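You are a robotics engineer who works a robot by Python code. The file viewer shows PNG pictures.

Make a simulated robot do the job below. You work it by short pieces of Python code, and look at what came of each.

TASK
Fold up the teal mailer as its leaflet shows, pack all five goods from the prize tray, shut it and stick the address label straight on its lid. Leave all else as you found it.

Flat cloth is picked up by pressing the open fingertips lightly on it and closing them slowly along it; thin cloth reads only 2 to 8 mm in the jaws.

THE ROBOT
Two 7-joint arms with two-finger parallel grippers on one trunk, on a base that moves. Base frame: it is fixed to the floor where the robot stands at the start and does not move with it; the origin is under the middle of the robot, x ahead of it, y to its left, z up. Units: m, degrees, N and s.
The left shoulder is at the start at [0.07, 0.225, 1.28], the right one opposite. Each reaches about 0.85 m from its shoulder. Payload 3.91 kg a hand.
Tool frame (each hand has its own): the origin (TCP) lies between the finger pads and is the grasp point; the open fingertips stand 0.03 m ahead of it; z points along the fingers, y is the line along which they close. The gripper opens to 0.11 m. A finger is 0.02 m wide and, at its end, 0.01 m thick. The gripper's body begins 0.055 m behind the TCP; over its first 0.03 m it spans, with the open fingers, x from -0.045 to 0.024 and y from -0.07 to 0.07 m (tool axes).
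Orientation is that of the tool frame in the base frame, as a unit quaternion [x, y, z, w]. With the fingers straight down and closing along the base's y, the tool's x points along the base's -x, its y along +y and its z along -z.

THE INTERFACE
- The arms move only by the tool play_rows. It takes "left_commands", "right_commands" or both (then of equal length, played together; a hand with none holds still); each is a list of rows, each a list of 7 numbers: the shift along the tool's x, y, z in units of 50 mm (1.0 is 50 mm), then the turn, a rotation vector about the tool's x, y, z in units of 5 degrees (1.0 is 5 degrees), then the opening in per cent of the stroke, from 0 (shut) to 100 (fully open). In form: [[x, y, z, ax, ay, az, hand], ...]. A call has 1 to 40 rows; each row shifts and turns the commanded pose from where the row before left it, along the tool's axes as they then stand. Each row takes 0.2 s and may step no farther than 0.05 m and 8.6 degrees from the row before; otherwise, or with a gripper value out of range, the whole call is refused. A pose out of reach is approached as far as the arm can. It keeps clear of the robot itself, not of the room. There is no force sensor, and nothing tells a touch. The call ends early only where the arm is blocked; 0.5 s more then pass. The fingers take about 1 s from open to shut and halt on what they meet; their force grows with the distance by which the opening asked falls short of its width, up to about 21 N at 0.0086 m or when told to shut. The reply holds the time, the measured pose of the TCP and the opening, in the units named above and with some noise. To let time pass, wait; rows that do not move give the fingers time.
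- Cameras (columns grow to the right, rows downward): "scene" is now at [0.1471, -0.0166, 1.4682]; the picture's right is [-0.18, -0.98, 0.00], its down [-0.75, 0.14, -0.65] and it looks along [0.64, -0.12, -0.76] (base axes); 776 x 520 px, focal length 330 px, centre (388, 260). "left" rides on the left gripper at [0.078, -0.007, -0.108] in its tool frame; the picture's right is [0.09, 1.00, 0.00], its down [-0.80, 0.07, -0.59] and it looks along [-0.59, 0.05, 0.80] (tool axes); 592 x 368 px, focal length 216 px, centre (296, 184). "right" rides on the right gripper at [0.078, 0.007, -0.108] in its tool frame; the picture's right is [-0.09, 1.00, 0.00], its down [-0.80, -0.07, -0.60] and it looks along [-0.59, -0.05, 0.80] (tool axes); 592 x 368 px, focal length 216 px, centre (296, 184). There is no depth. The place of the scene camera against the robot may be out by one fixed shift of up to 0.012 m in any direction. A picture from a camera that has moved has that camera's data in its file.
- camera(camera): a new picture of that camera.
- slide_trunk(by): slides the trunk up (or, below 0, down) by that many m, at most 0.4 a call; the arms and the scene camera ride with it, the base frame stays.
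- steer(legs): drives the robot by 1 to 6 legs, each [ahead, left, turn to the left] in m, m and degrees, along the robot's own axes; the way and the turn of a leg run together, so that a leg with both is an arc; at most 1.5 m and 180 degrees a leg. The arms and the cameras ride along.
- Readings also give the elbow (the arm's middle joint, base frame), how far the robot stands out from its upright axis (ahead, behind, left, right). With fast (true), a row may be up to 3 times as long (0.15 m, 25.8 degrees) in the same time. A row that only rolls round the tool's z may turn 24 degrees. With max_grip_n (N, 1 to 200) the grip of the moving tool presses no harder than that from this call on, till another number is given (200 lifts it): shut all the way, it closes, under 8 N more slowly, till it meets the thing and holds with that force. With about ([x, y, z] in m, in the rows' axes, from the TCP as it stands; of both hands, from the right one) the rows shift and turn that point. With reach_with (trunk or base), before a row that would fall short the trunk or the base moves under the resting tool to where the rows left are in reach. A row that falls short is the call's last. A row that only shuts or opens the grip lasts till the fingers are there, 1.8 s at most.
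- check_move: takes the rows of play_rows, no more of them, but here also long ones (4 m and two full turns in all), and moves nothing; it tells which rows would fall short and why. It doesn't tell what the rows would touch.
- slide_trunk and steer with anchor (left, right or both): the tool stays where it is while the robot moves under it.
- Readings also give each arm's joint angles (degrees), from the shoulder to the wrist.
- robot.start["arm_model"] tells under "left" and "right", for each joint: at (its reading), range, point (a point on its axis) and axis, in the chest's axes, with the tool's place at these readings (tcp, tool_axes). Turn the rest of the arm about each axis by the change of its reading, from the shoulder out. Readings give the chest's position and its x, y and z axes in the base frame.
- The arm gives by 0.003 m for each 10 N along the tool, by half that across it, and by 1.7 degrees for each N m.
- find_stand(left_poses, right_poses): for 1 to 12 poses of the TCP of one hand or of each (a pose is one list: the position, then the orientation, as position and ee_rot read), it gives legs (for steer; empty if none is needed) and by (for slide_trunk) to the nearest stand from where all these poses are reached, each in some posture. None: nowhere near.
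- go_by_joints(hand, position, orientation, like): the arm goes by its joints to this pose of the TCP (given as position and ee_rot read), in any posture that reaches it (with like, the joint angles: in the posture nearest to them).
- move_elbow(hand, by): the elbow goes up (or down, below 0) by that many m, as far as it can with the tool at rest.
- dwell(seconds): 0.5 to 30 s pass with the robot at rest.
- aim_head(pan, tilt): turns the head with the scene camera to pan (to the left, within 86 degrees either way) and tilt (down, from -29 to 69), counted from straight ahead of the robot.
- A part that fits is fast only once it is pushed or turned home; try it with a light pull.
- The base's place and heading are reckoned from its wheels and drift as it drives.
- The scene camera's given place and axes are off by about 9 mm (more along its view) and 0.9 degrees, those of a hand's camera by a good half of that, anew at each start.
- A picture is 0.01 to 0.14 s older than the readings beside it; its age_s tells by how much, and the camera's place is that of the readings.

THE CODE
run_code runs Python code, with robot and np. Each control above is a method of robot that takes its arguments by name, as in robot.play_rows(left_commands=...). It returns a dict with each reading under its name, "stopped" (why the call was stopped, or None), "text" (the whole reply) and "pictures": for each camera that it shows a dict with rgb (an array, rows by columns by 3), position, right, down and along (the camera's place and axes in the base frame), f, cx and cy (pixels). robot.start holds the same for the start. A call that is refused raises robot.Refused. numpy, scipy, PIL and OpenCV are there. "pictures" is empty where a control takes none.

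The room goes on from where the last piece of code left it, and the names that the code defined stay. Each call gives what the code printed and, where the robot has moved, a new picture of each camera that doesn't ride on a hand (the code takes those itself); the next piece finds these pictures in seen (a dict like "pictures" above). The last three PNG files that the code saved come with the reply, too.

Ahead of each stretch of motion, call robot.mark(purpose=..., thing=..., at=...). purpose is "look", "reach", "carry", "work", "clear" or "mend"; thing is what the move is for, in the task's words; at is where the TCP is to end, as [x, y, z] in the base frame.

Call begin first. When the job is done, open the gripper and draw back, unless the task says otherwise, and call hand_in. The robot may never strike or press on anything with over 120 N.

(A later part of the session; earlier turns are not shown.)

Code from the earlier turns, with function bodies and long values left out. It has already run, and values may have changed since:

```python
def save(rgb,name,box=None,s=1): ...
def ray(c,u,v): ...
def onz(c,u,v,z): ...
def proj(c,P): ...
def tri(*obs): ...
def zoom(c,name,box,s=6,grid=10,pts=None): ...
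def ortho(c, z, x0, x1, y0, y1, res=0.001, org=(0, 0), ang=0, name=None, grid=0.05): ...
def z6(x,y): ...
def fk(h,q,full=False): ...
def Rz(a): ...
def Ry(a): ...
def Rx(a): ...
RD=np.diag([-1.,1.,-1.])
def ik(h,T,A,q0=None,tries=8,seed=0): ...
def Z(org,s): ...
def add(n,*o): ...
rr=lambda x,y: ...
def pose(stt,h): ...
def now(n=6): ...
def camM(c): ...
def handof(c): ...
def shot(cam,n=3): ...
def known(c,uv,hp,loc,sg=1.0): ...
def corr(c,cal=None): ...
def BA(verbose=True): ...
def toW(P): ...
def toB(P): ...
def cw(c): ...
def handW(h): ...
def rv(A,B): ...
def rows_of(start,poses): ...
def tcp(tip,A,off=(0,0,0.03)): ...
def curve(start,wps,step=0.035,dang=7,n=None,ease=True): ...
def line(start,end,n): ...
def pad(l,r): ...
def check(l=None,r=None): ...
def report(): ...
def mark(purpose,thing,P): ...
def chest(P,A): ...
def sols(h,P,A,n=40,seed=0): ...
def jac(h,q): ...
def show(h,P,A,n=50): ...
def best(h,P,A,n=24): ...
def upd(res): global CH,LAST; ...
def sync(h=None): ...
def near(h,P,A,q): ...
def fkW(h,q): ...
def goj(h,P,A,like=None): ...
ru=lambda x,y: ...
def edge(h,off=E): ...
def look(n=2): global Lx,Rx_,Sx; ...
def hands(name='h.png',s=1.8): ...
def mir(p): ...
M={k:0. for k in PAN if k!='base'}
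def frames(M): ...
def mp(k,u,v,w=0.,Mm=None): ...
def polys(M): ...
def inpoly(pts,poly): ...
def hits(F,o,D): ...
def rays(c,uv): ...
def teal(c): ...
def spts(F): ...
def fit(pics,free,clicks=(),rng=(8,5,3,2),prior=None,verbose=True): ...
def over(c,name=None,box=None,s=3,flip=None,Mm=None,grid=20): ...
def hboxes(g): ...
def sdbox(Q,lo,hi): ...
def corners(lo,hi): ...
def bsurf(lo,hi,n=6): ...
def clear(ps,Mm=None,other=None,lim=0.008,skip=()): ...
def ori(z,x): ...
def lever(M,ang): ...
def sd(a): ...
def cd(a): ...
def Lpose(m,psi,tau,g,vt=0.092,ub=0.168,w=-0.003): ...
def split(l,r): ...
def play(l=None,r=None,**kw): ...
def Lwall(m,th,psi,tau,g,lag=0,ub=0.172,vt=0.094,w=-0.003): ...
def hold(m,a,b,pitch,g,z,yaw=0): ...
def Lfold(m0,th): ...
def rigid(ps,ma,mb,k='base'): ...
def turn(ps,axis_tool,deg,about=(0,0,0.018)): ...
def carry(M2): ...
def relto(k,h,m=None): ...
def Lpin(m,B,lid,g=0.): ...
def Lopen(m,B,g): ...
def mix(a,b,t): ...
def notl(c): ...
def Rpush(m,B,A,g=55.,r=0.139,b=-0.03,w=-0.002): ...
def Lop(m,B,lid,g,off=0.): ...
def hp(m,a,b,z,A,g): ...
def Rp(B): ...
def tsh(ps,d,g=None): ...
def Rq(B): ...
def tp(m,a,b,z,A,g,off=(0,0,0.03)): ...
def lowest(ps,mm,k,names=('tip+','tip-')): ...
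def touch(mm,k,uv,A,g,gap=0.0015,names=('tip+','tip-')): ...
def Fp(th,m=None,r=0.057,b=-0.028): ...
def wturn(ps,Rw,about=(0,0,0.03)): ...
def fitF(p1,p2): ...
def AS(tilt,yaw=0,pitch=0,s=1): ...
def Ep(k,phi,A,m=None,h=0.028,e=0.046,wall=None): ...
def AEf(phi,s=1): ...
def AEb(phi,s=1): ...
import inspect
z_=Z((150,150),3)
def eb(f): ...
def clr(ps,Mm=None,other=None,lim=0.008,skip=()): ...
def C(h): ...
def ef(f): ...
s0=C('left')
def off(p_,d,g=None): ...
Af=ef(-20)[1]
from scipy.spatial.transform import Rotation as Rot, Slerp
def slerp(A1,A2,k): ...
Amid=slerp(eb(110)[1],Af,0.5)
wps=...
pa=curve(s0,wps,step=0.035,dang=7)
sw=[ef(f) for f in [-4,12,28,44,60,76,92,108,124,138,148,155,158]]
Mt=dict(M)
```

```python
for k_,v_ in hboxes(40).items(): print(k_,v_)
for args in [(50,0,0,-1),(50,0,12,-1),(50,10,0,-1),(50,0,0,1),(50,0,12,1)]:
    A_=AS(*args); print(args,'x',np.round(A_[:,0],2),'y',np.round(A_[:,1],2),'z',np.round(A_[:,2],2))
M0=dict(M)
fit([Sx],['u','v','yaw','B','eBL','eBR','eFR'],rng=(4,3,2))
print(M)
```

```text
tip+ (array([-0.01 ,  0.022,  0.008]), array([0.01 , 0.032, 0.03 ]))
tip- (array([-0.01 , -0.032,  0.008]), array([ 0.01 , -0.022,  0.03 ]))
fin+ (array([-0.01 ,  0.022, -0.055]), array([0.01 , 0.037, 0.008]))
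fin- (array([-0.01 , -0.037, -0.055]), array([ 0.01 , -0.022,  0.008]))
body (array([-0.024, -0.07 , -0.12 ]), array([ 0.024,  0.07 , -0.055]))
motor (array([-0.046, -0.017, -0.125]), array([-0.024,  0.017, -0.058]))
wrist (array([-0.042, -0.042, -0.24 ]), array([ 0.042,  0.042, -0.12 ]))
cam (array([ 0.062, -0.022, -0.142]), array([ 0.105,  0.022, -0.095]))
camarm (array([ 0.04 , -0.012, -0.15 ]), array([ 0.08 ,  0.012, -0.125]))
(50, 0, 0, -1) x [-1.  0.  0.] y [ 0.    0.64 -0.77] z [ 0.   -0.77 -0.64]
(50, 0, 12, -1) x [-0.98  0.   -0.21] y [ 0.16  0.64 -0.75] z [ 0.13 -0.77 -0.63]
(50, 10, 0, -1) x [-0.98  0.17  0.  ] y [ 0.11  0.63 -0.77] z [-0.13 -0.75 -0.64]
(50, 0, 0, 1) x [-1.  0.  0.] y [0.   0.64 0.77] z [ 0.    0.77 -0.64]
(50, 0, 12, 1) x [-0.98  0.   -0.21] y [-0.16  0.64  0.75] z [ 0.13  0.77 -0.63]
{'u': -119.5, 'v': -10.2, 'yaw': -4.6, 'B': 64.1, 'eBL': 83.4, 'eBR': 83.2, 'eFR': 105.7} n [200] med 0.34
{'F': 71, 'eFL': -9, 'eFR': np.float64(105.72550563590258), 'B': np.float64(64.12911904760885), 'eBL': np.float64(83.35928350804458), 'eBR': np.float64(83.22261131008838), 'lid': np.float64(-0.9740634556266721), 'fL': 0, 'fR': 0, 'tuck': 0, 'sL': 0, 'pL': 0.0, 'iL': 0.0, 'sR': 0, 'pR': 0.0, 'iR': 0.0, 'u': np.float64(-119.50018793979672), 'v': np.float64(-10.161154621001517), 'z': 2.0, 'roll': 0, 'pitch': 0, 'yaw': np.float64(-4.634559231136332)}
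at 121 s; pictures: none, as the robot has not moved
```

```python
M.clear(); M.update(M0); M.update(eFL=77,u=-119.2,v=-10.2,yaw=-4.65)
def sideM(m,s,al,be):
    S='L' if s<0 else 'R'; mm=dict(m); mm['s'+S]=al; mm['p'+S]=be/2; mm['i'+S]=be/2; return mm
def boxpts(lo,hi,d=0.002):
    ax=[np.linspace(lo[i],hi[i],max(2,int((hi[i]-lo[i])/d)+1)) for i in range(3)]
    return np.stack(np.meshgrid(*ax,indexing='ij'),-1).reshape(-1,3)
def claw1(m,s,al,be,r,a_,t,pitch,gm,gap=0.0):
    # single contact: finger I against the outer face of the inner wall
    S='L' if s<0 else 'R'; sg=-s; mm=sideM(m,s,al,be); k='i'+S
    O_=mp(k,a_,sg*0.2025,0,mm); d_=(mp(k,a_,sg*1.2025,0,mm)-O_); n_=-(mp(k,a_,sg*0.2025,1.0,mm)-O_)
    A=Rz(m['yaw'])@AS(t,0,pitch,s); g=gm/0.11*100; hb=hboxes(g); sgn='-' if s<0 else '+'
    tipc=np.array([0,s*(gm/2+0.005),0.03])
    P=O_+r*d_-A@tipc
    Q=np.vstack([boxpts(*hb[n+sgn],d=0.001 if n=='tip' else 0.002) for n in('tip','fin')])@A.T
    for it in range(3):
        X=Q+P-O_; rr=X@d_; ok=(rr<0.078)
        P=P+n_*(0.0013+gap-(X@n_)[ok].min())
    return (P,A,g),mm
def claw2(m,s,al,be,r,a_,zO,dI=0.0,dO=0.0):
    S='L' if s<0 else 'R'; sg=-s; mm=sideM(m,s,al,be)
    PI=mp('i'+S,a_,sg*(0.2025+r),-0.0013-dI,mm); PO=mp('s'+S,a_,sg*(0.1165+zO),-0.0013-dO,mm)
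    n=Rz(-m['yaw'])@(PI-PO); gm=np.linalg.norm(n); t=np.degrees(np.arctan2(n[2],-sg*n[1]))
    A=Rz(m['yaw'])@AS(t,0,0,s)
    return ((PI+PO)/2-A[:,2]*0.03,A,gm/0.11*100),mm,t
print(mp('base',0,0,0.01,M))
Mt=dict(M); Mt.update(u=-123,v=-3,yaw=1)
K=[(0,0,.066,-.06,45,12,0,0.005),(8,7,.064,-.06,45,12,0,0),(16,14,.060,-.06,45,10,0,0),(25,18,.046,-.055,47,8,0,0),(35,19,.030,-.045,50,5,.004,0),(46,21,.021,-.035,53,2,.012,0),(58,25,.019,-.028,56,0,.022,0),(70,30,.019,-.022,57,0,.030,0),(81,37,.020,-.02,57,0,.036,0),(89,46,.021,-.02,57,0,.039,0)]
for k_ in K:
    p_,mm=claw1(Mt,-1,*k_)
    print(k_[:3],np.round(p_[0],4),round(p_[2]),clear(p_,mm,C('right')))
for k_ in [(90,60,.026,-.02,.064),(90,75,.033,-.02,.062),(90,90,.040,-.02,.060),(90,105,.044,-.02,.055),(90,120,.047,-.02,.048),(90,135,.05,-.02,.041),(90,150,.052,-.02,.033),(90,165,.053,-.02,.028),(90,175,.053,-.02,.0265),(90,180,.053,-.02,.0265)]:
    p_,mm,t_=claw2(Mt,-1,*k_)
    print(k_[:3],np.round(p_[0],4),round(p_[2]),round(t_),clear(p_,mm,C('right')))
```

```text
[-0.1192 -0.0102  0.012 ]
(0, 0, 0.066) [-0.1918  0.2891 -0.014 ] 0 [('fin-', 'iL', 6)]
(8, 7, 0.064) [-0.1918  0.2893  0.0284] 0 [('tip-', 'iL', 6), ('fin-', 'iL', 3)]
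(16, 14, 0.06) [-0.191   0.2792  0.0605] 0 [('tip-', 'iL', 5), ('fin-', 'iL', 3)]
(25, 18, 0.046) [-0.1849  0.2572  0.0784] 0 [('tip-', 'iL', 6), ('fin-', 'iL', 1)]
(35, 19, 0.03) [-0.1733  0.2329  0.0864] 4 [('tip-', 'iL', 2), ('fin-', 'iL', 3)]
(46, 21, 0.021) [-0.1621  0.2158  0.0909] 11 [('tip-', 'iL', 2)]
(58, 25, 0.019) [-0.1545  0.198   0.0974] 20 [('tip-', 'iL', 2)]
(70, 30, 0.019) [-0.1481  0.1768  0.102 ] 27 [('tip-', 'iL', 2)]
(81, 37, 0.02) [-0.1457  0.1543  0.1025] 33 [('tip-', 'iL', 2)]
(89, 46, 0.021) [-0.1455  0.1374  0.0998] 35 [('tip+', 'eFL', -2), ('tip-', 'iL', 1)]
(90, 60, 0.026) [-0.1452  0.1252  0.1016] 40 53 [('tip+', 'eFL', -4), ('fin+', 'eFL', 7), ('tip+', 'sL', 2), ('tip-', 'iL', 2)]
(90, 75, 0.033) [-0.1451  0.1159  0.1027] 45 41 [('tip+', 'eFL', -4), ('fin+', 'eFL', 4), ('tip+', 'sL', 1), ('tip-', 'iL', 2)]
(90, 90, 0.04) [-0.1449  0.106   0.1009] 48 29 [('tip+', 'eFL', -4), ('fin+', 'eFL', 1), ('tip+', 'sL', 2), ('tip-', 'iL', 2)]
(90, 105, 0.044) [-0.1448  0.1002  0.0943] 48 20 [('tip+', 'eFL', -4), ('fin+', 'eFL', 0), ('tip+', 'sL', 2), ('tip-', 'iL', 2)]
(90, 120, 0.047) [-0.1448  0.0977  0.0852] 45 14 [('tip+', 'eFL', -4), ('fin+', 'eFL', -2), ('tip+', 'sL', 2), ('fin+', 'sL', 7), ('tip-', 'iL', 1)]
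(90, 135, 0.05) [-0.1448  0.0971  0.0759] 40 9 [('tip+', 'eFL', -2), ('fin+', 'eFL', -4), ('tip+', 'sL', 1), ('fin+', 'sL', 5), ('fin+', 'pL', 7), ('tip-', 'iL', 2), ('body', 'other body', 18)]
(90, 150, 0.052) [-0.1448  0.1003  0.0667] 32 6 [('tip+', 'eFL', -2), ('fin+', 'eFL', -6), ('tip+', 'sL', 2), ('fin+', 'sL', 4), ('fin+', 'pL', 6), ('tip-', 'iL', 1), ('body', 'other body', 18)]
(90, 165, 0.053) [-0.1449  0.105   0.0607] 21 4 [('tip+', 'eFL', -2), ('fin+', 'eFL', -6), ('tip+', 'sL', 2), ('fin+', 'sL', 3), ('fin+', 'pL', 5), ('tip-', 'iL', 1), ('fin-', 'iL', 6), ('body', 'other body', 21)]
(90, 175, 0.053) [-0.145   0.1089  0.0588] 12 3 [('tip+', 'eFL', -2), ('fin+', 'eFL', -6), ('tip+', 'sL', 1), ('fin+', 'sL', 2), ('fin+', 'pL', 4), ('fin-', 'pL', 4), ('tip-', 'iL', 1), ('fin-', 'iL', 2), ('body', 'other body', 23)]
(90, 180, 0.053) [-0.145   0.1099  0.0585] 8 0 [('tip+', 'eFL', -2), ('fin+', 'eFL', -4), ('tip+', 'sL', 1), ('tip-', 'sL', 8), ('fin+', 'sL', 1), ('fin-', 'sL', 8), ('fin+', 'pL', 1), ('fin-', 'pL', 1), ('tip+', 'iL', 8), ('tip-', 'iL', 1), ('fin+', 'iL', 8), ('fin-', 'iL', 1), ('body', 'other body', 22)]
at 121 s; pictures: none, as the robot has not moved
```

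```python
k0,_=claw1(Mt,-1,0,0,.069,-.06,45,12,0,0.005)
pre0=(k0[0]-k0[1][:,2]*0.05+np.array([0,0.008,0]),k0[1],0)
print(np.round(pre0[0],3),np.round(pre0[0]+pre0[1][:,2]*0.03,3))
s0=C('left')
wps=[off(ef(135),(0.002,0,0)),off(ef(105),(0.004,0.003,0)),off(ef(72),(0.006,0.006,0)),(np.array([-0.175,0.25,0.055]),k0[1],0),pre0]
pa=curve(s0,wps,step=0.035,dang=7)
n=len(pa)
r0=C('right')
r1=wturn(r0,Rz(6.5)); r1=(r1[0]+np.array([0.001,0.008,0]),r1[1],r1[2])
pr=[r0]*(n-5)+line(r0,r1,5)
for i,p_ in enumerate(pa): print(i,np.round(p_[0],3))
clr(pa,M,r0)
print(check(pa,pr))
```

```text
[-0.2    0.335  0.023] [-0.195  0.314  0.003]
0 [-0.159  0.095  0.065]
1 [-0.146  0.12   0.065]
2 [-0.147  0.15   0.062]
3 [-0.153  0.181  0.059]
4 [-0.162  0.211  0.058]
5 [-0.172  0.241  0.056]
6 [-0.181  0.269  0.051]
7 [-0.189  0.298  0.042]
8 [-0.196  0.324  0.03 ]
9 [-0.2    0.335  0.023]
0 [('fin+', 'eFL', -7), ('fin-', 'eFL', 6)]
1 [('tip+', 'eFL', -3), ('tip-', 'eFL', 2), ('fin+', 'eFL', -2), ('fin-', 'eFL', -7)]
2 [('tip-', 'eFL', 5)]
every row is in reach
at 121 s; pictures: scene
```

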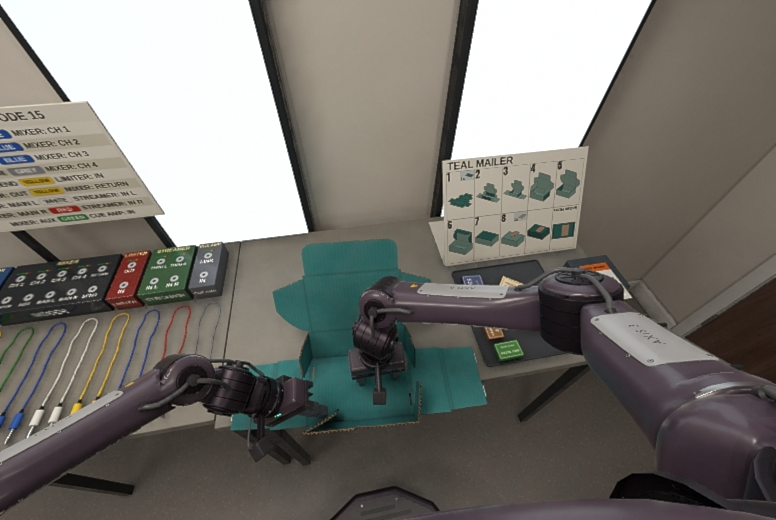

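```python
pre0=(k0[0]-k0[1][:,2]*0.042+np.array([0,0.004,0]),k0[1],0)
wps[-1]=pre0
pa=curve(s0,wps,n=10); pr=[r0]*5+line(r0,r1,5)
mark('reach','teal mailer: left side wall',pre0[0])
play(l=pa,r=pr)
look()
M.update(u=-123,v=-3,yaw=1)
fit([Sx],['u','v','yaw','B','F'],rng=(8,5,3,2))
over(Sx,'s.png',(150,150,620,450),3)
over(Lx,'l.png',None,2,flip=True)
over(Rx_,'r.png',None,2,flip=True)
```

```text
left TCP [-0.1998  0.3256  0.0155] err mm [-1.2 -0.1 -2.3] deg [-0.1  0.  -0.2] open 0.0 q [17.9, 68.6, -71.4, 77.5, -25.8, 35.1, 86.7]
right TCP [-0.1112 -0.0452  0.0333] err mm [ 3.5 -1.6  7.8] deg [-0.1 -0.2 -0.8] open 0.0684 q [54.8, 16.3, -93.8, 73.9, -65.8, -28.3, 137.4]
{'u': -120.1, 'v': -7.4, 'yaw': -4.2, 'B': 64.2, 'F': 69.2} n [221] med 0.18
at 124 s; pictures: scene, s.png, l.png, r.png
```

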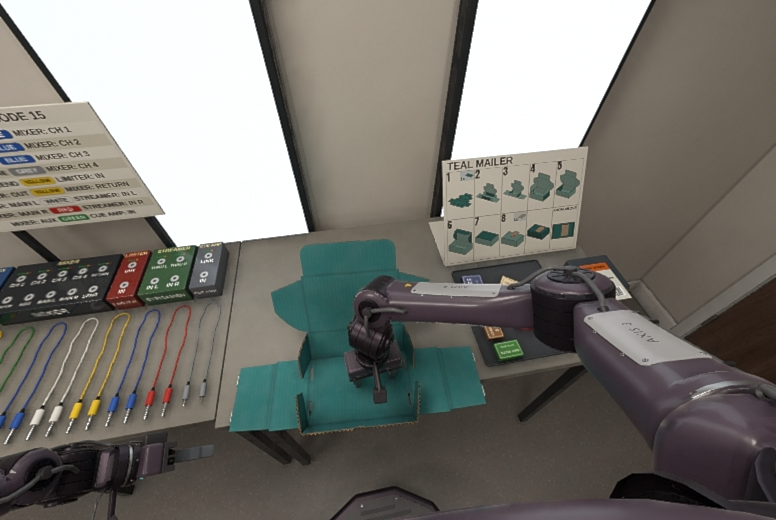

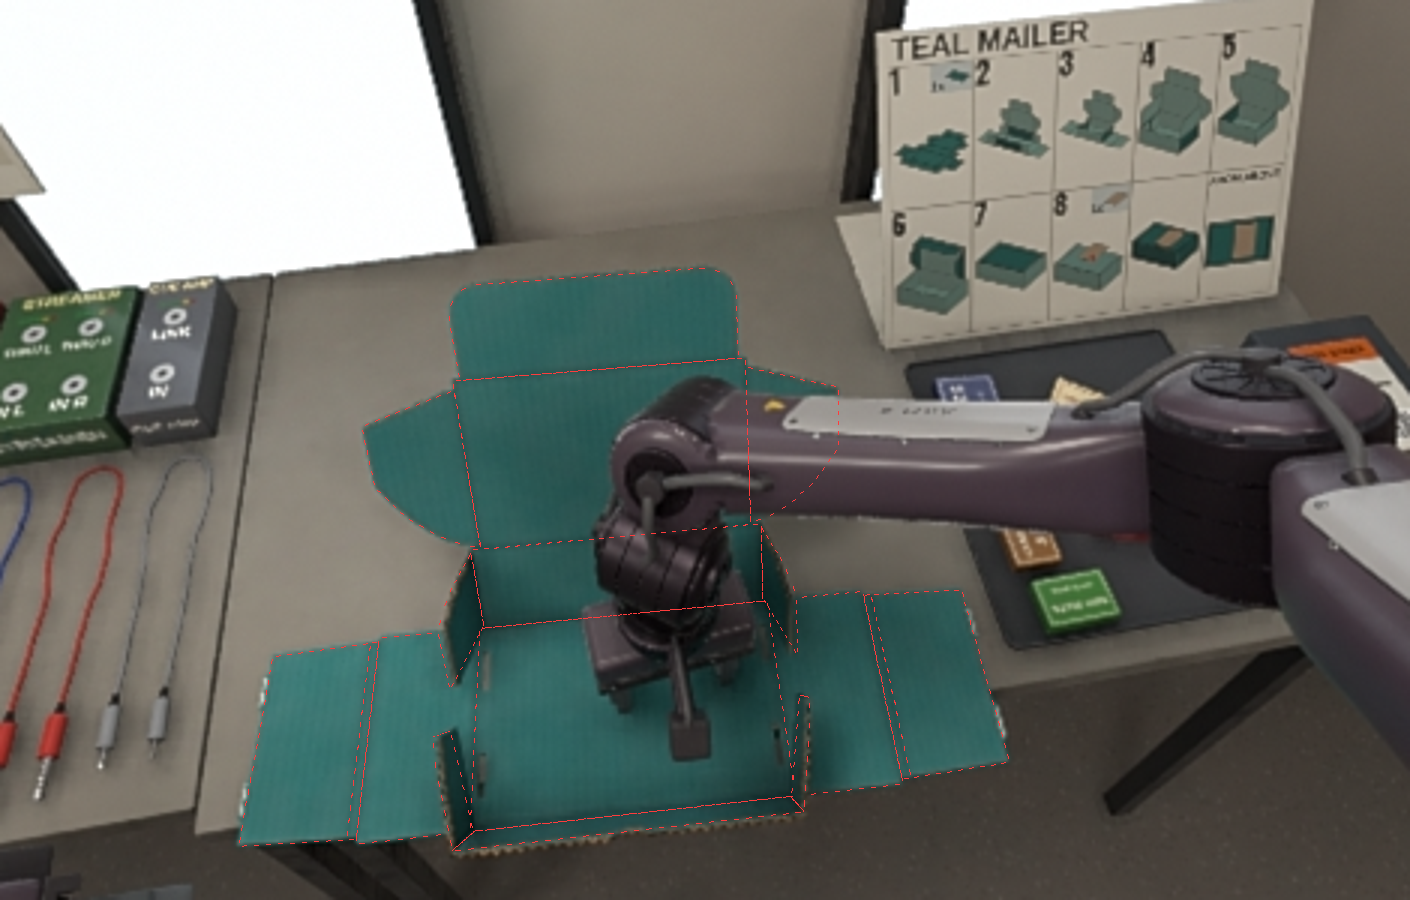

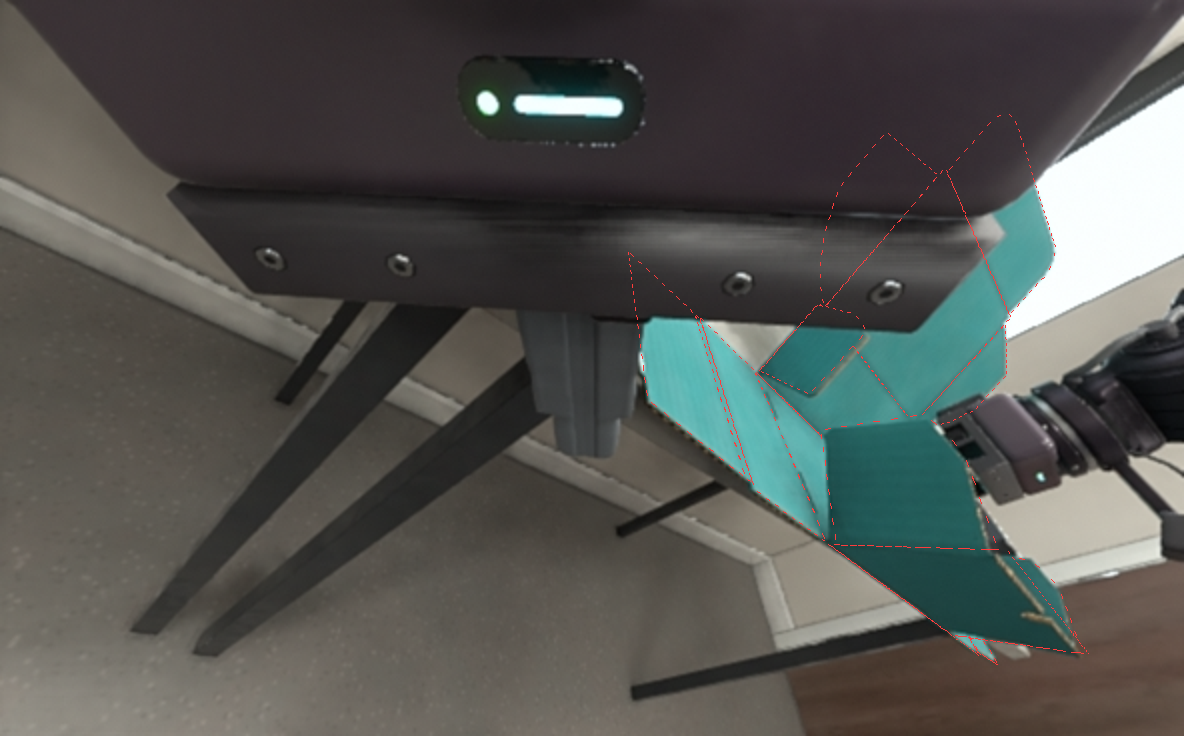

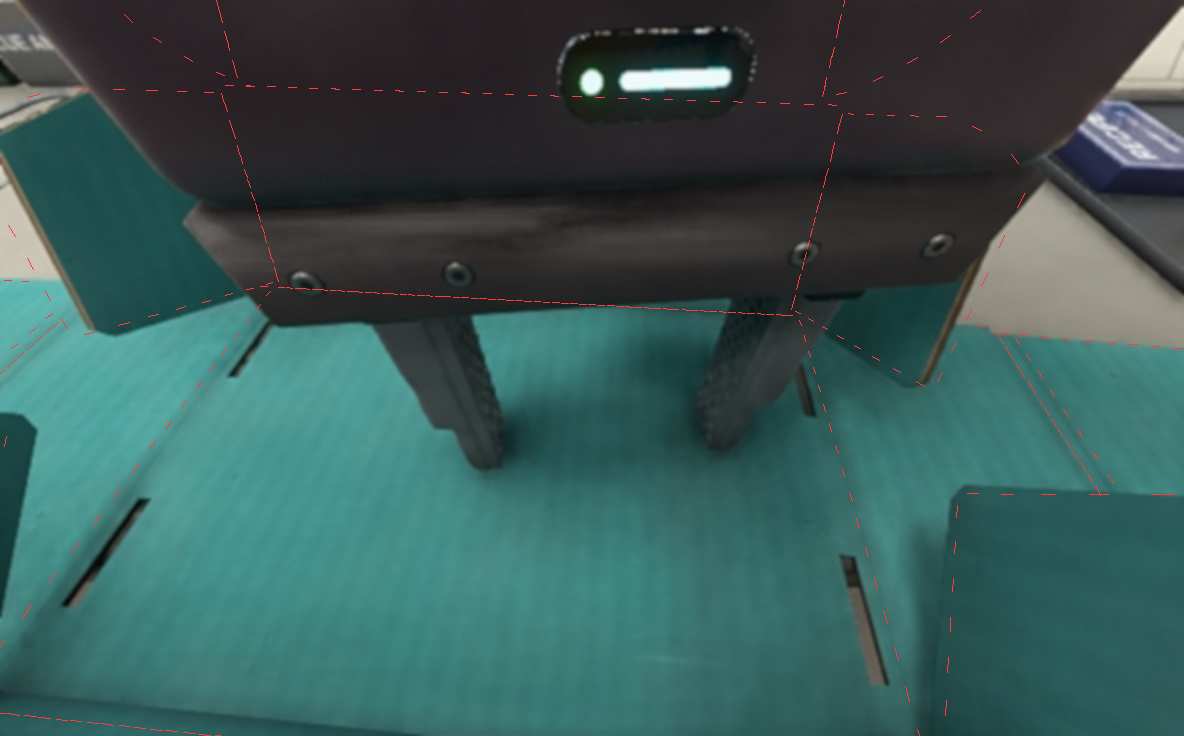

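```python
M.update(F=69,eFL=78)
def claw1(m,s,al,be,r,a_,t,pitch,gm,gap=0.0,hy=0):
    S='L' if s<0 else 'R'; sg=-s; mm=sideM(m,s,al,be); k='i'+S
    O_=mp(k,a_,sg*0.2025,0,mm); d_=(mp(k,a_,sg*1.2025,0,mm)-O_); n_=-(mp(k,a_,sg*0.2025,1.0,mm)-O_)
    A=Rz(m['yaw']+hy)@AS(t,0,pitch,s); g=gm/0.11*100; hb=hboxes(g); sgn='-' if s<0 else '+'
    tipc=np.array([0,s*(gm/2+0.005),0.03])
    P=O_+r*d_-A@tipc
    Q=np.vstack([boxpts(*hb[n+sgn],d=0.001 if n=='tip' else 0.002) for n in('tip','fin')])@A.T
    for it in range(3):
        X=Q+P-O_; rr=X@d_; ok=(rr<0.078)
        P=P+n_*(0.0013+gap-(X@n_)[ok].min())
    return (P,A,g),mm
K=[(0,0,.070,-.0675,45,0,0,0.005,4.2),(3,3,.068,-.0675,45,0,0,0,4.2),(8,7,.066,-.0675,45,0,0,0,4.2),(12,11,.063,-.067,45,0,0,0,4),(17,14,.058,-.063,45,0,0,0,3),(25,18,.046,-.055,47,0,0,0,2),(35,19,.030,-.045,50,0,.004,0,1),(46,21,.021,-.035,53,0,.012,0,0),(58,25,.019,-.028,56,0,.022,0),(70,30,.019,-.022,57,0,.030,0),(81,37,.020,-.02,57,0,.036,0),(88,46,.021,-.02,57,0,.039,0)]
Rh=tp(M,0.012,-0.058,-0.0045,Rz(M['yaw'])@RD,62)
cl_=[]
for k_ in K:
    p_,mm=claw1(M,-1,*k_); cl_.append(p_)
    print(k_[:3],np.round(p_[0],4),np.round(p_[0]+0.03*p_[1][:,2],4),round(p_[2]),clear(p_,mm,Rh))
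for k_ in [(90,60,.026,-.02,.064)]:
    p_,mm,t_=claw2(M,-1,*k_); cl_.append(p_)
    print(k_[:3],np.round(p_[0],4),round(p_[2]),round(t_),clear(p_,mm,Rh))
for be in (60,75,90,105,120): print(be,clear(Rh,sideM(M,-1,90,be),None,0.02))
print(Rh[0],C('right')[0])
```

```text
(0, 0, 0.07) [-0.1674  0.2941 -0.0092] [-0.1674  0.2729 -0.0305] 0 [('fin-', 'iL', 7), ('tip+', 'table', 3), ('tip-', 'table', 3), ('fin+', 'table', 3), ('fin-', 'table', 3), ('body', 'table', -11)]
(3, 3, 0.068) [-0.1674  0.2933  0.0156] [-0.1674  0.2721 -0.0056] 0 [('tip-', 'iL', 3), ('fin-', 'iL', 6), ('tip+', 'table', 3), ('tip-', 'table', 3), ('fin+', 'table', 3), ('body', 'table', 4)]
(8, 7, 0.066) [-0.1676  0.2907  0.0353] [-0.1676  0.2695  0.0141] 0 [('tip-', 'iL', 3), ('fin-', 'iL', 7), ('tip+', 'table', 7)]
(12, 11, 0.063) [-0.1674  0.2851  0.0508] [-0.1675  0.2639  0.0296] 0 [('tip-', 'iL', 2), ('fin-', 'iL', 6)]
(17, 14, 0.058) [-0.1635  0.278   0.0612] [-0.164   0.2568  0.04  ] 0 [('tip-', 'iL', 7), ('fin-', 'iL', 2)]
(25, 18, 0.046) [-0.1567  0.2568  0.079 ] [-0.1575  0.2349  0.0585] 0 [('tip-', 'iL', 6), ('fin-', 'iL', 1)]
(35, 19, 0.03) [-0.1481  0.2318  0.0866] [-0.1494  0.2088  0.0674] 4 [('tip-', 'iL', 1), ('fin-', 'iL', 2)]
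(46, 21, 0.021) [-0.1389  0.2139  0.091 ] [-0.1406  0.19    0.073 ] 11 [('tip-', 'iL', 2)]
(58, 25, 0.019) [-0.1332  0.1956  0.0974] [-0.135   0.1708  0.0806] 20 [('tip-', 'iL', 2)]
(70, 30, 0.019) [-0.1288  0.174   0.102 ] [-0.1306  0.1489  0.0857] 27 [('tip-', 'iL', 2)]
(81, 37, 0.02) [-0.1285  0.1514  0.1025] [-0.1303  0.1263  0.0861] 33 [('tip-', 'iL', 2)]
(88, 46, 0.021) [-0.1296  0.1362  0.1   ] [-0.1314  0.1111  0.0836] 35 [('tip+', 'eFL', 1), ('tip-', 'iL', 1)]
(90, 60, 0.026) [-0.1306  0.1224  0.1016] 40 53 [('tip+', 'eFL', -3), ('tip+', 'sL', 2), ('tip-', 'iL', 2)]
60 [('tip+', 'base', -4), ('tip-', 'base', -3), ('fin+', 'base', 16), ('fin-', 'base', 16), ('body', 'eFR', 19), ('body', 'eBR', 3), ('tip-', 'sR', 14), ('fin-', 'sR', 18), ('tip+', 'table', -6), ('tip-', 'table', -6), ('fin+', 'table', 16), ('fin-', 'table', 16)]
75 [('tip+', 'base', -4), ('tip-', 'base', -3), ('fin+', 'base', 16), ('fin-', 'base', 16), ('body', 'eFR', 19), ('body', 'eBR', 3), ('tip-', 'sR', 14), ('fin-', 'sR', 18), ('tip+', 'table', -6), ('tip-', 'table', -6), ('fin+', 'table', 16), ('fin-', 'table', 16)]
90 [('tip+', 'base', -4), ('tip-', 'base', -3), ('fin+', 'base', 16), ('fin-', 'base', 16), ('body', 'eFR', 19), ('body', 'eBR', 3), ('tip-', 'sR', 14), ('fin-', 'sR', 18), ('tip+', 'table', -6), ('tip-', 'table', -6), ('fin+', 'table', 16), ('fin-', 'table', 16)]
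105 [('tip+', 'base', -4), ('tip-', 'base', -3), ('fin+', 'base', 16), ('fin-', 'base', 16), ('body', 'eFR', 19), ('body', 'eBR', 3), ('tip-', 'sR', 14), ('fin-', 'sR', 18), ('tip+', 'table', -6), ('tip-', 'table', -6), ('fin+', 'table', 16), ('fin-', 'table', 16)]
120 [('tip+', 'base', -4), ('tip-', 'base', -3), ('fin+', 'base', 16), ('fin-', 'base', 16), ('body', 'eFR', 19), ('body', 'eBR', 3), ('tip-', 'sR', 14), ('fin-', 'sR', 18), ('tip+', 'table', -6), ('tip-', 'table', -6), ('fin+', 'table', 16), ('fin-', 'table', 16)]
[-0.11244124 -0.06609956  0.0255    ] [-0.11471363 -0.04363729  0.0255    ]
at 124 s; pictures: none, as the robot has not moved
```

```python
Rh=tp(M,0.012,-0.054,-0.0045,Rz(M['yaw'])@RD,62)
r0=C('right')
def mixp(p,q,k): return (p[0]*(1-k)+q[0]*k,slerp(p[1],q[1],k),p[2]*(1-k)+q[2]*k)
pr=[off(mixp(r0,Rh,0.1),(0.002,0,0.012)),off(mixp(r0,Rh,0.6),(0,0,0.016)),off(Rh,(0,0,0.011)),off(Rh,(0,0,0.003)),Rh]
k0=cl_[0]
via=(k0[0]-k0[1][:,2]*0.022+np.array([-0.008,0.004,-0.002]),k0[1],0)
pa=curve(C('left'),[via,k0],n=5)
for p_ in pa: print(np.round(p_[0],4),[o for o in clear(p_,M,Rh) if o[0]!='body'])
lift=[mixp(cl_[0],cl_[1],0.5),cl_[1],mixp(cl_[1],cl_[2],0.5),cl_[2],cl_[3],cl_[4]]
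print(check(pa+lift+cl_[5:],pr+[Rh]*(len(lift)+len(cl_[5:]))))
```

```text
[-0.193   0.325   0.0169] []
[-0.1852  0.3217  0.0129] []
[-0.1781  0.3162  0.0069] []
[-0.1714  0.3064 -0.0012] [('tip+', 'table', 7), ('tip-', 'table', 7), ('fin+', 'table', 7), ('fin-', 'table', 7)]
[-0.1674  0.2941 -0.0092] [('fin-', 'iL', 7), ('tip+', 'table', 3), ('tip-', 'table', 3), ('fin+', 'table', 3), ('fin-', 'table', 3)]
every row is in reach
at 124 s; pictures: scene
```

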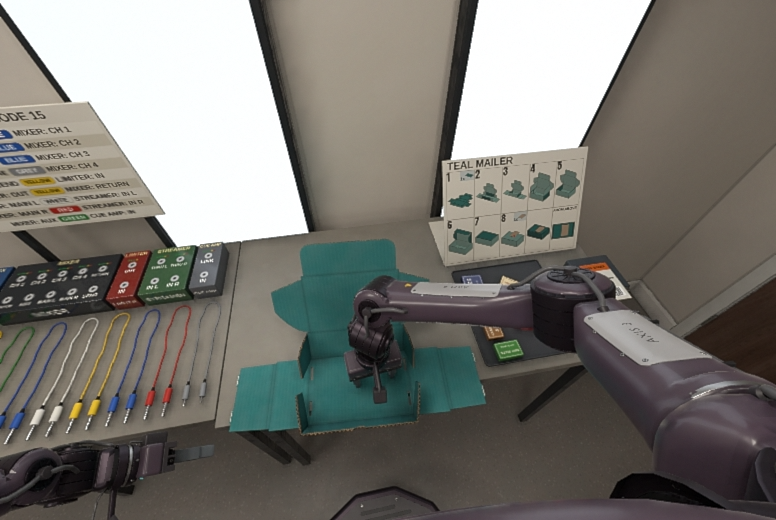

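```python
mark('work','teal mailer: raise left side wall',lift[-1][0])
play(l=pa+lift,r=pr+[Rh]*len(lift))
look()
Mt=sideM(M,-1,17,14)
over(Sx,'s.png',(150,150,620,450),3,Mm=Mt)
over(Lx,'l.png',None,2,flip=True,Mm=Mt)
over(Rx_,'r.png',None,2,flip=True,Mm=Mt)
```

```text
left TCP [-0.1664  0.2776  0.0603] err mm [-2.9 -0.4 -0.9] deg [-0.  -0.2 -0. ] open 0.0 q [32.3, 65.7, -74.2, 81.4, -44.3, 30.1, 95.4]
right TCP [-0.1117 -0.0616  0.0334] err mm [0.4 0.5 7.9] deg [-0.1  0.3  0.1] open 0.0677 q [53.8, 19.3, -92.3, 75.8, -66.1, -28.8, 145.6]
at 126 s; pictures: scene, s.png, l.png, r.png
```

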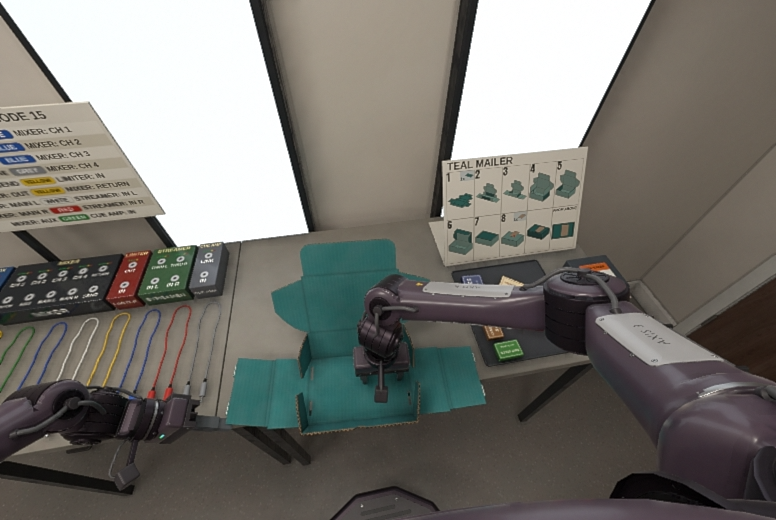

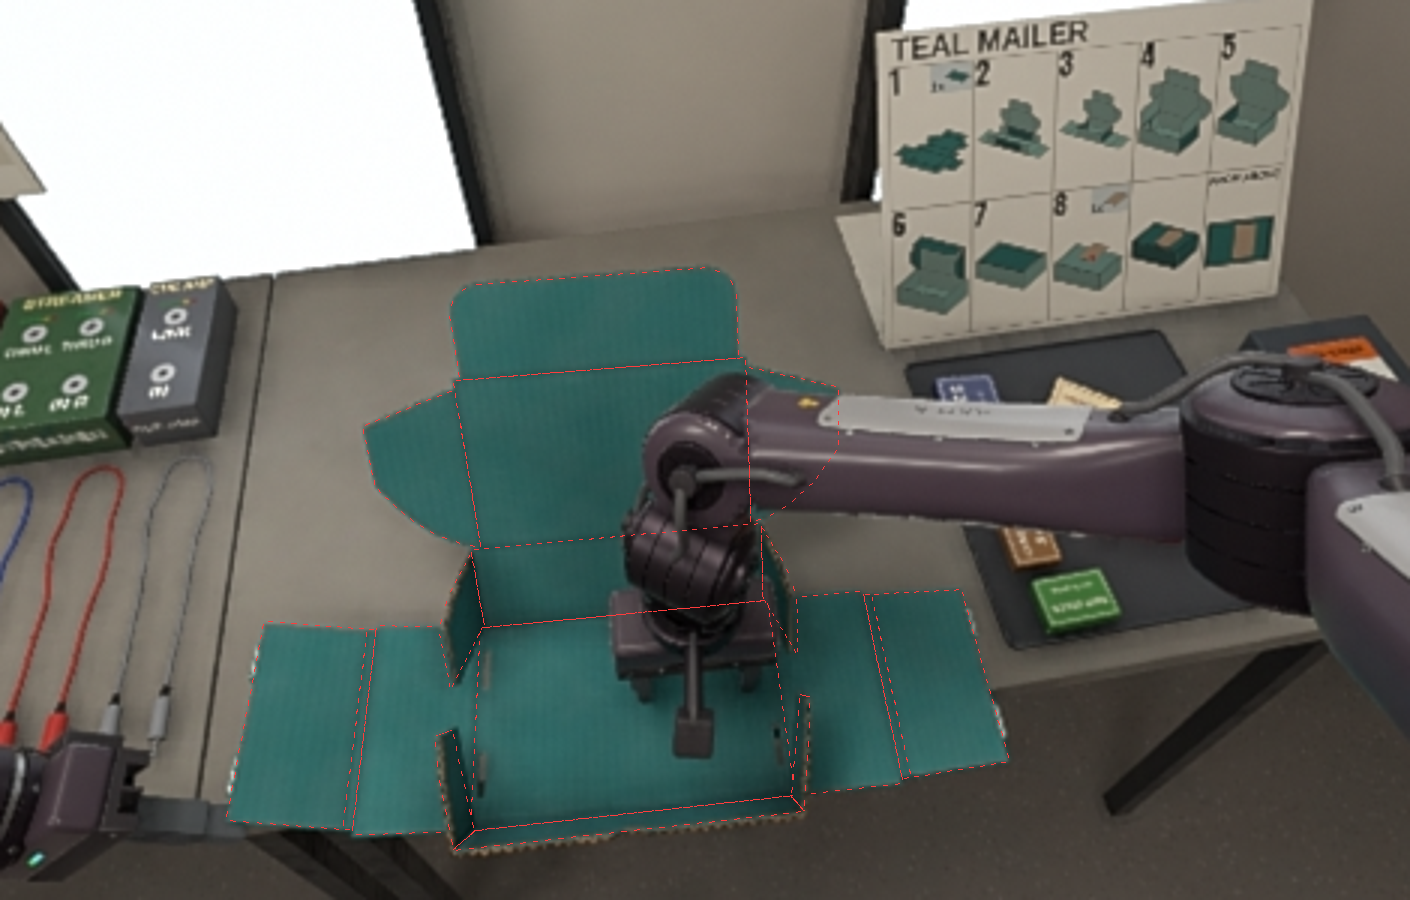

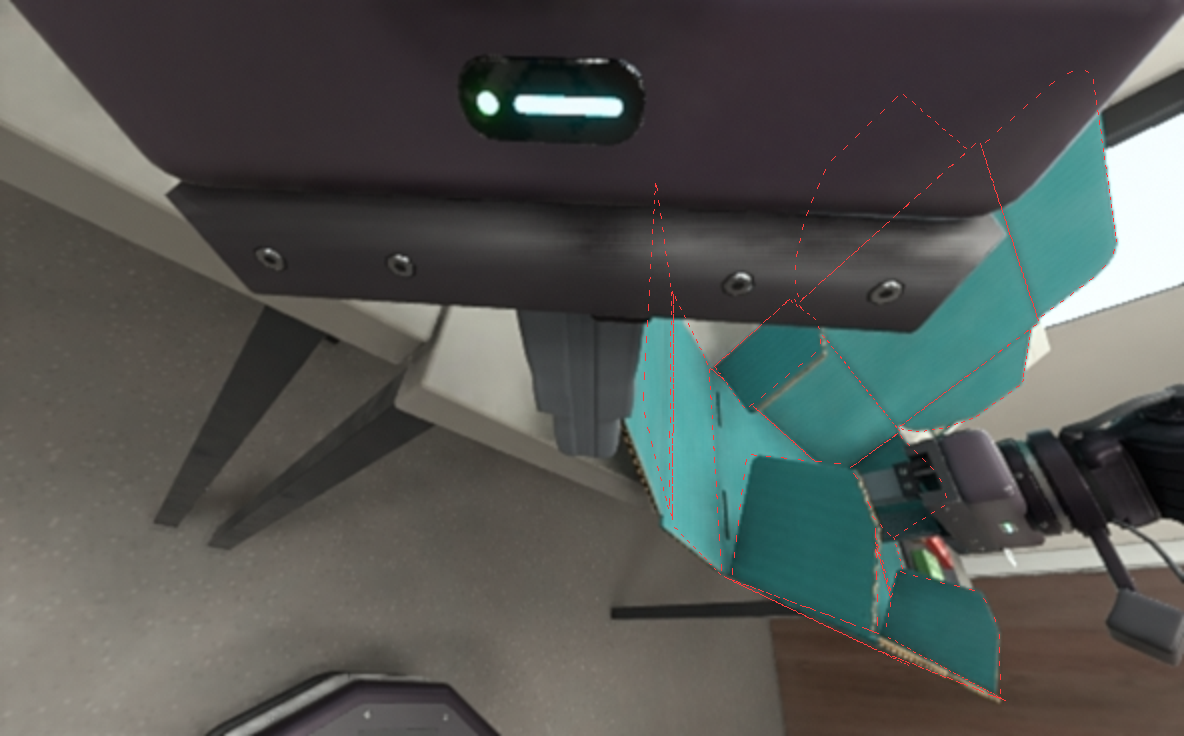

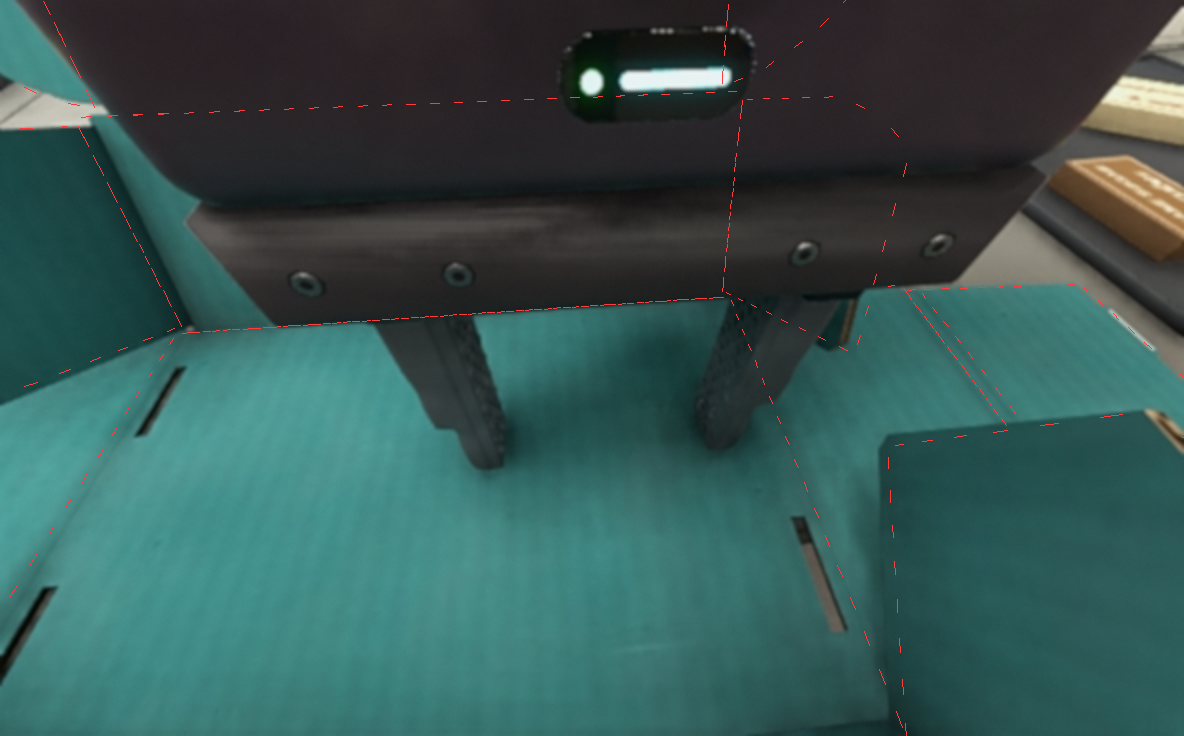

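```python
seq=[mixp(cl_[4],cl_[5],0.5),cl_[5],mixp(cl_[5],cl_[6],0.5),cl_[6],cl_[7],cl_[8]]
play(l=seq)
look()
Mt=sideM(M,-1,58,25)
over(Sx,'s.png',(150,150,620,450),3,Mm=Mt)
over(Lx,'l.png',None,2,flip=True,Mm=Mt)
```

```text
left TCP [-0.1338  0.1954  0.0963] err mm [-0.6 -0.2 -1.1] deg [-0.1 -0.1 -0.2] open 0.0218 q [35.3, 58.4, -71.4, 81.3, -48.3, 35.1, 97.6]
right TCP [-0.1094 -0.0611  0.0333] err mm [2.7 1.  7.8] deg [-0.1 -0.  -0.1] open 0.0678 q [53.8, 19.2, -92.2, 75.7, -66.0, -29.0, 145.8]
at 128 s; pictures: scene, s.png, l.png
```

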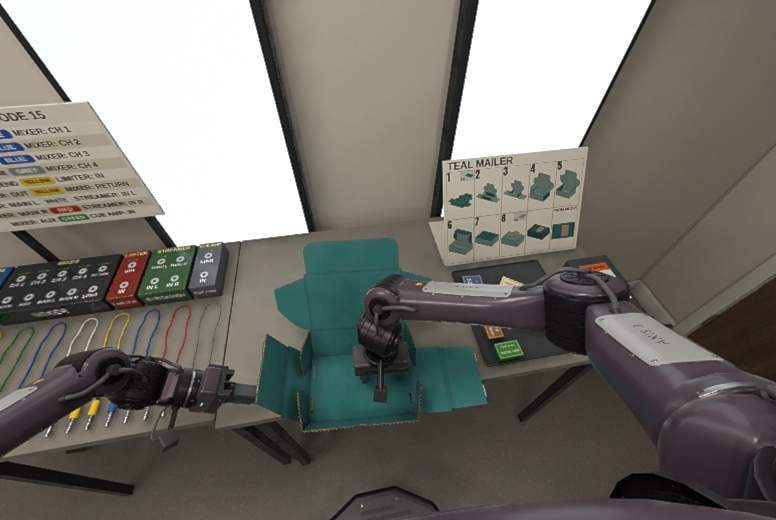

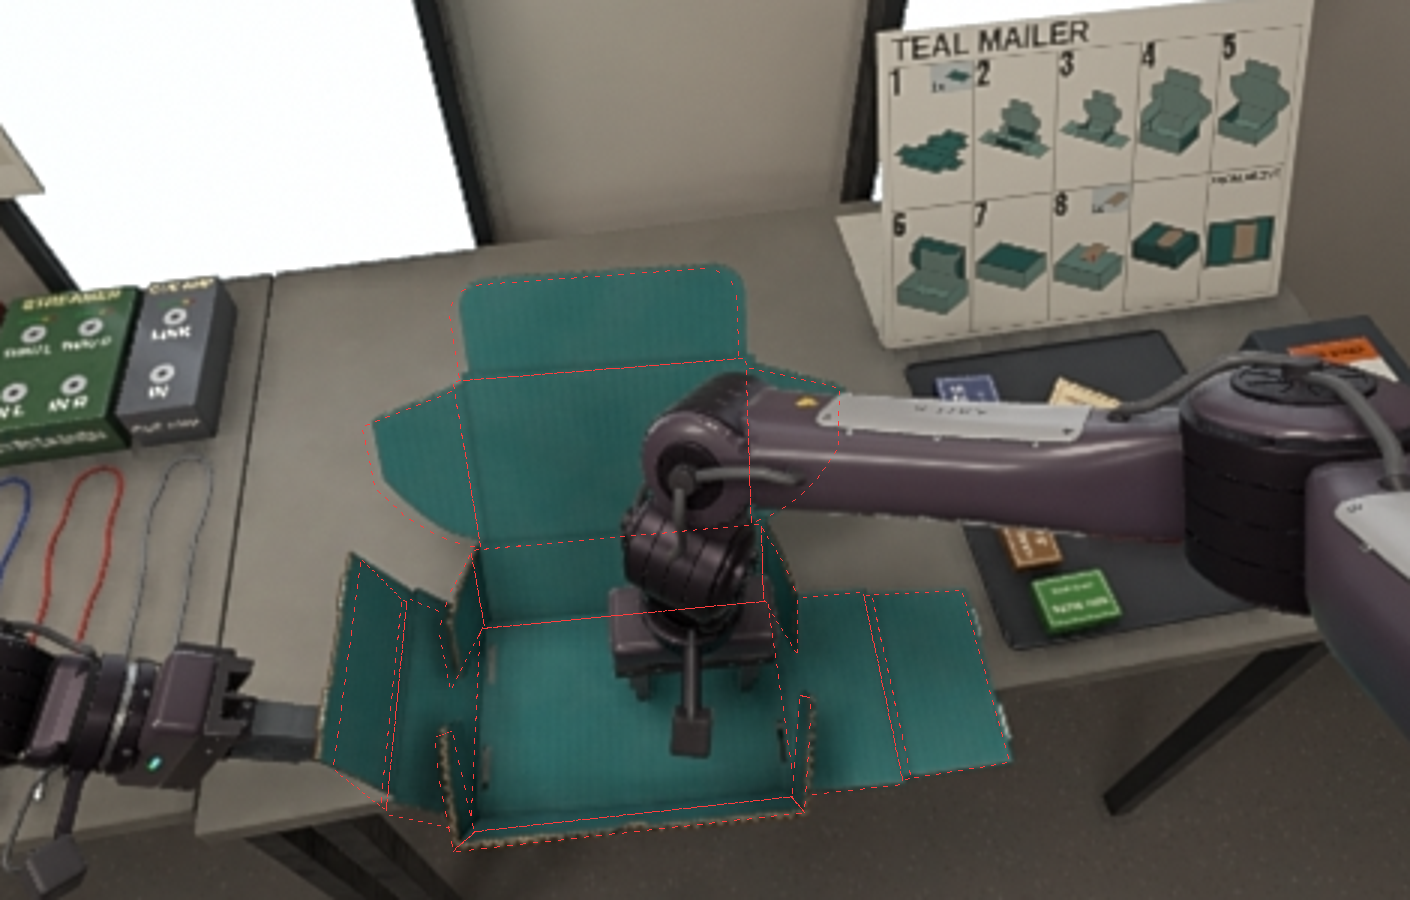

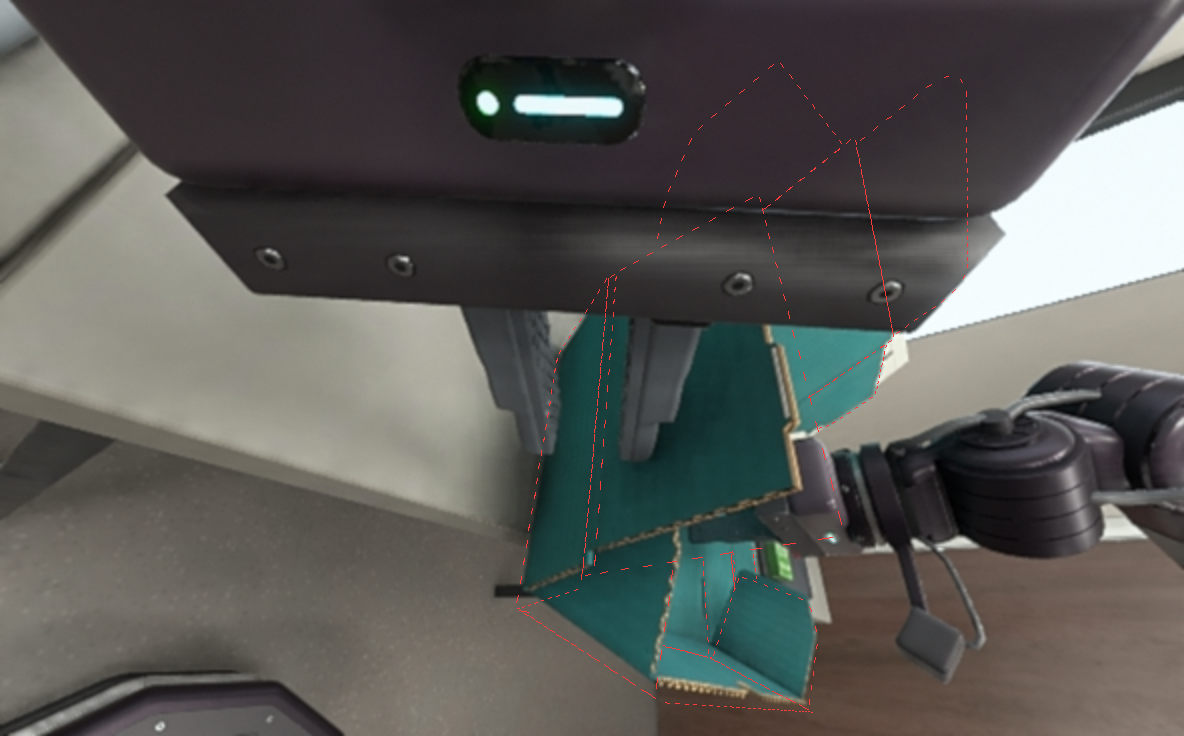

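```python
M.update(sL=61,pL=8,iL=8,u=-118,v=-10,yaw=-5)
cl=[(Sx,z_(351,552),'iL',(0.068,0.2775)),(Sx,z_(317,757),'iL',(-0.068,0.2775)),(Sx,z_(414,588),'sL',(0.075,0.196)),
(Lx,ru(797,487),'iL',(-0.068,0.2775)),(Lx,ru(586,567),'sL',(-0.075,0.196)),(Lx,ru(526,591),'base',(-0.075,0.1165)),
(Sx,z_(1011,761),'iR',(-0.068,-0.2775)),(Sx,z_(373,422),'fL',(0.267,0.174))]
fit([Sx],['u','v','yaw','sL','iL','B','roll'],clicks=cl,rng=(4,3,2))
over(Sx,'s.png',(200,280,500,450),4)
over(Lx,'l.png',None,2,flip=True)
over(Rx_,'r.png',None,2,flip=True)
```

```text
{'u': -116.1, 'v': -11.0, 'yaw': -5.2, 'sL': 58.0, 'iL': 8.2, 'B': 64.5, 'roll': -0.0} n [215] med 0.24
at 128 s; pictures: s.png, l.png, r.png
```

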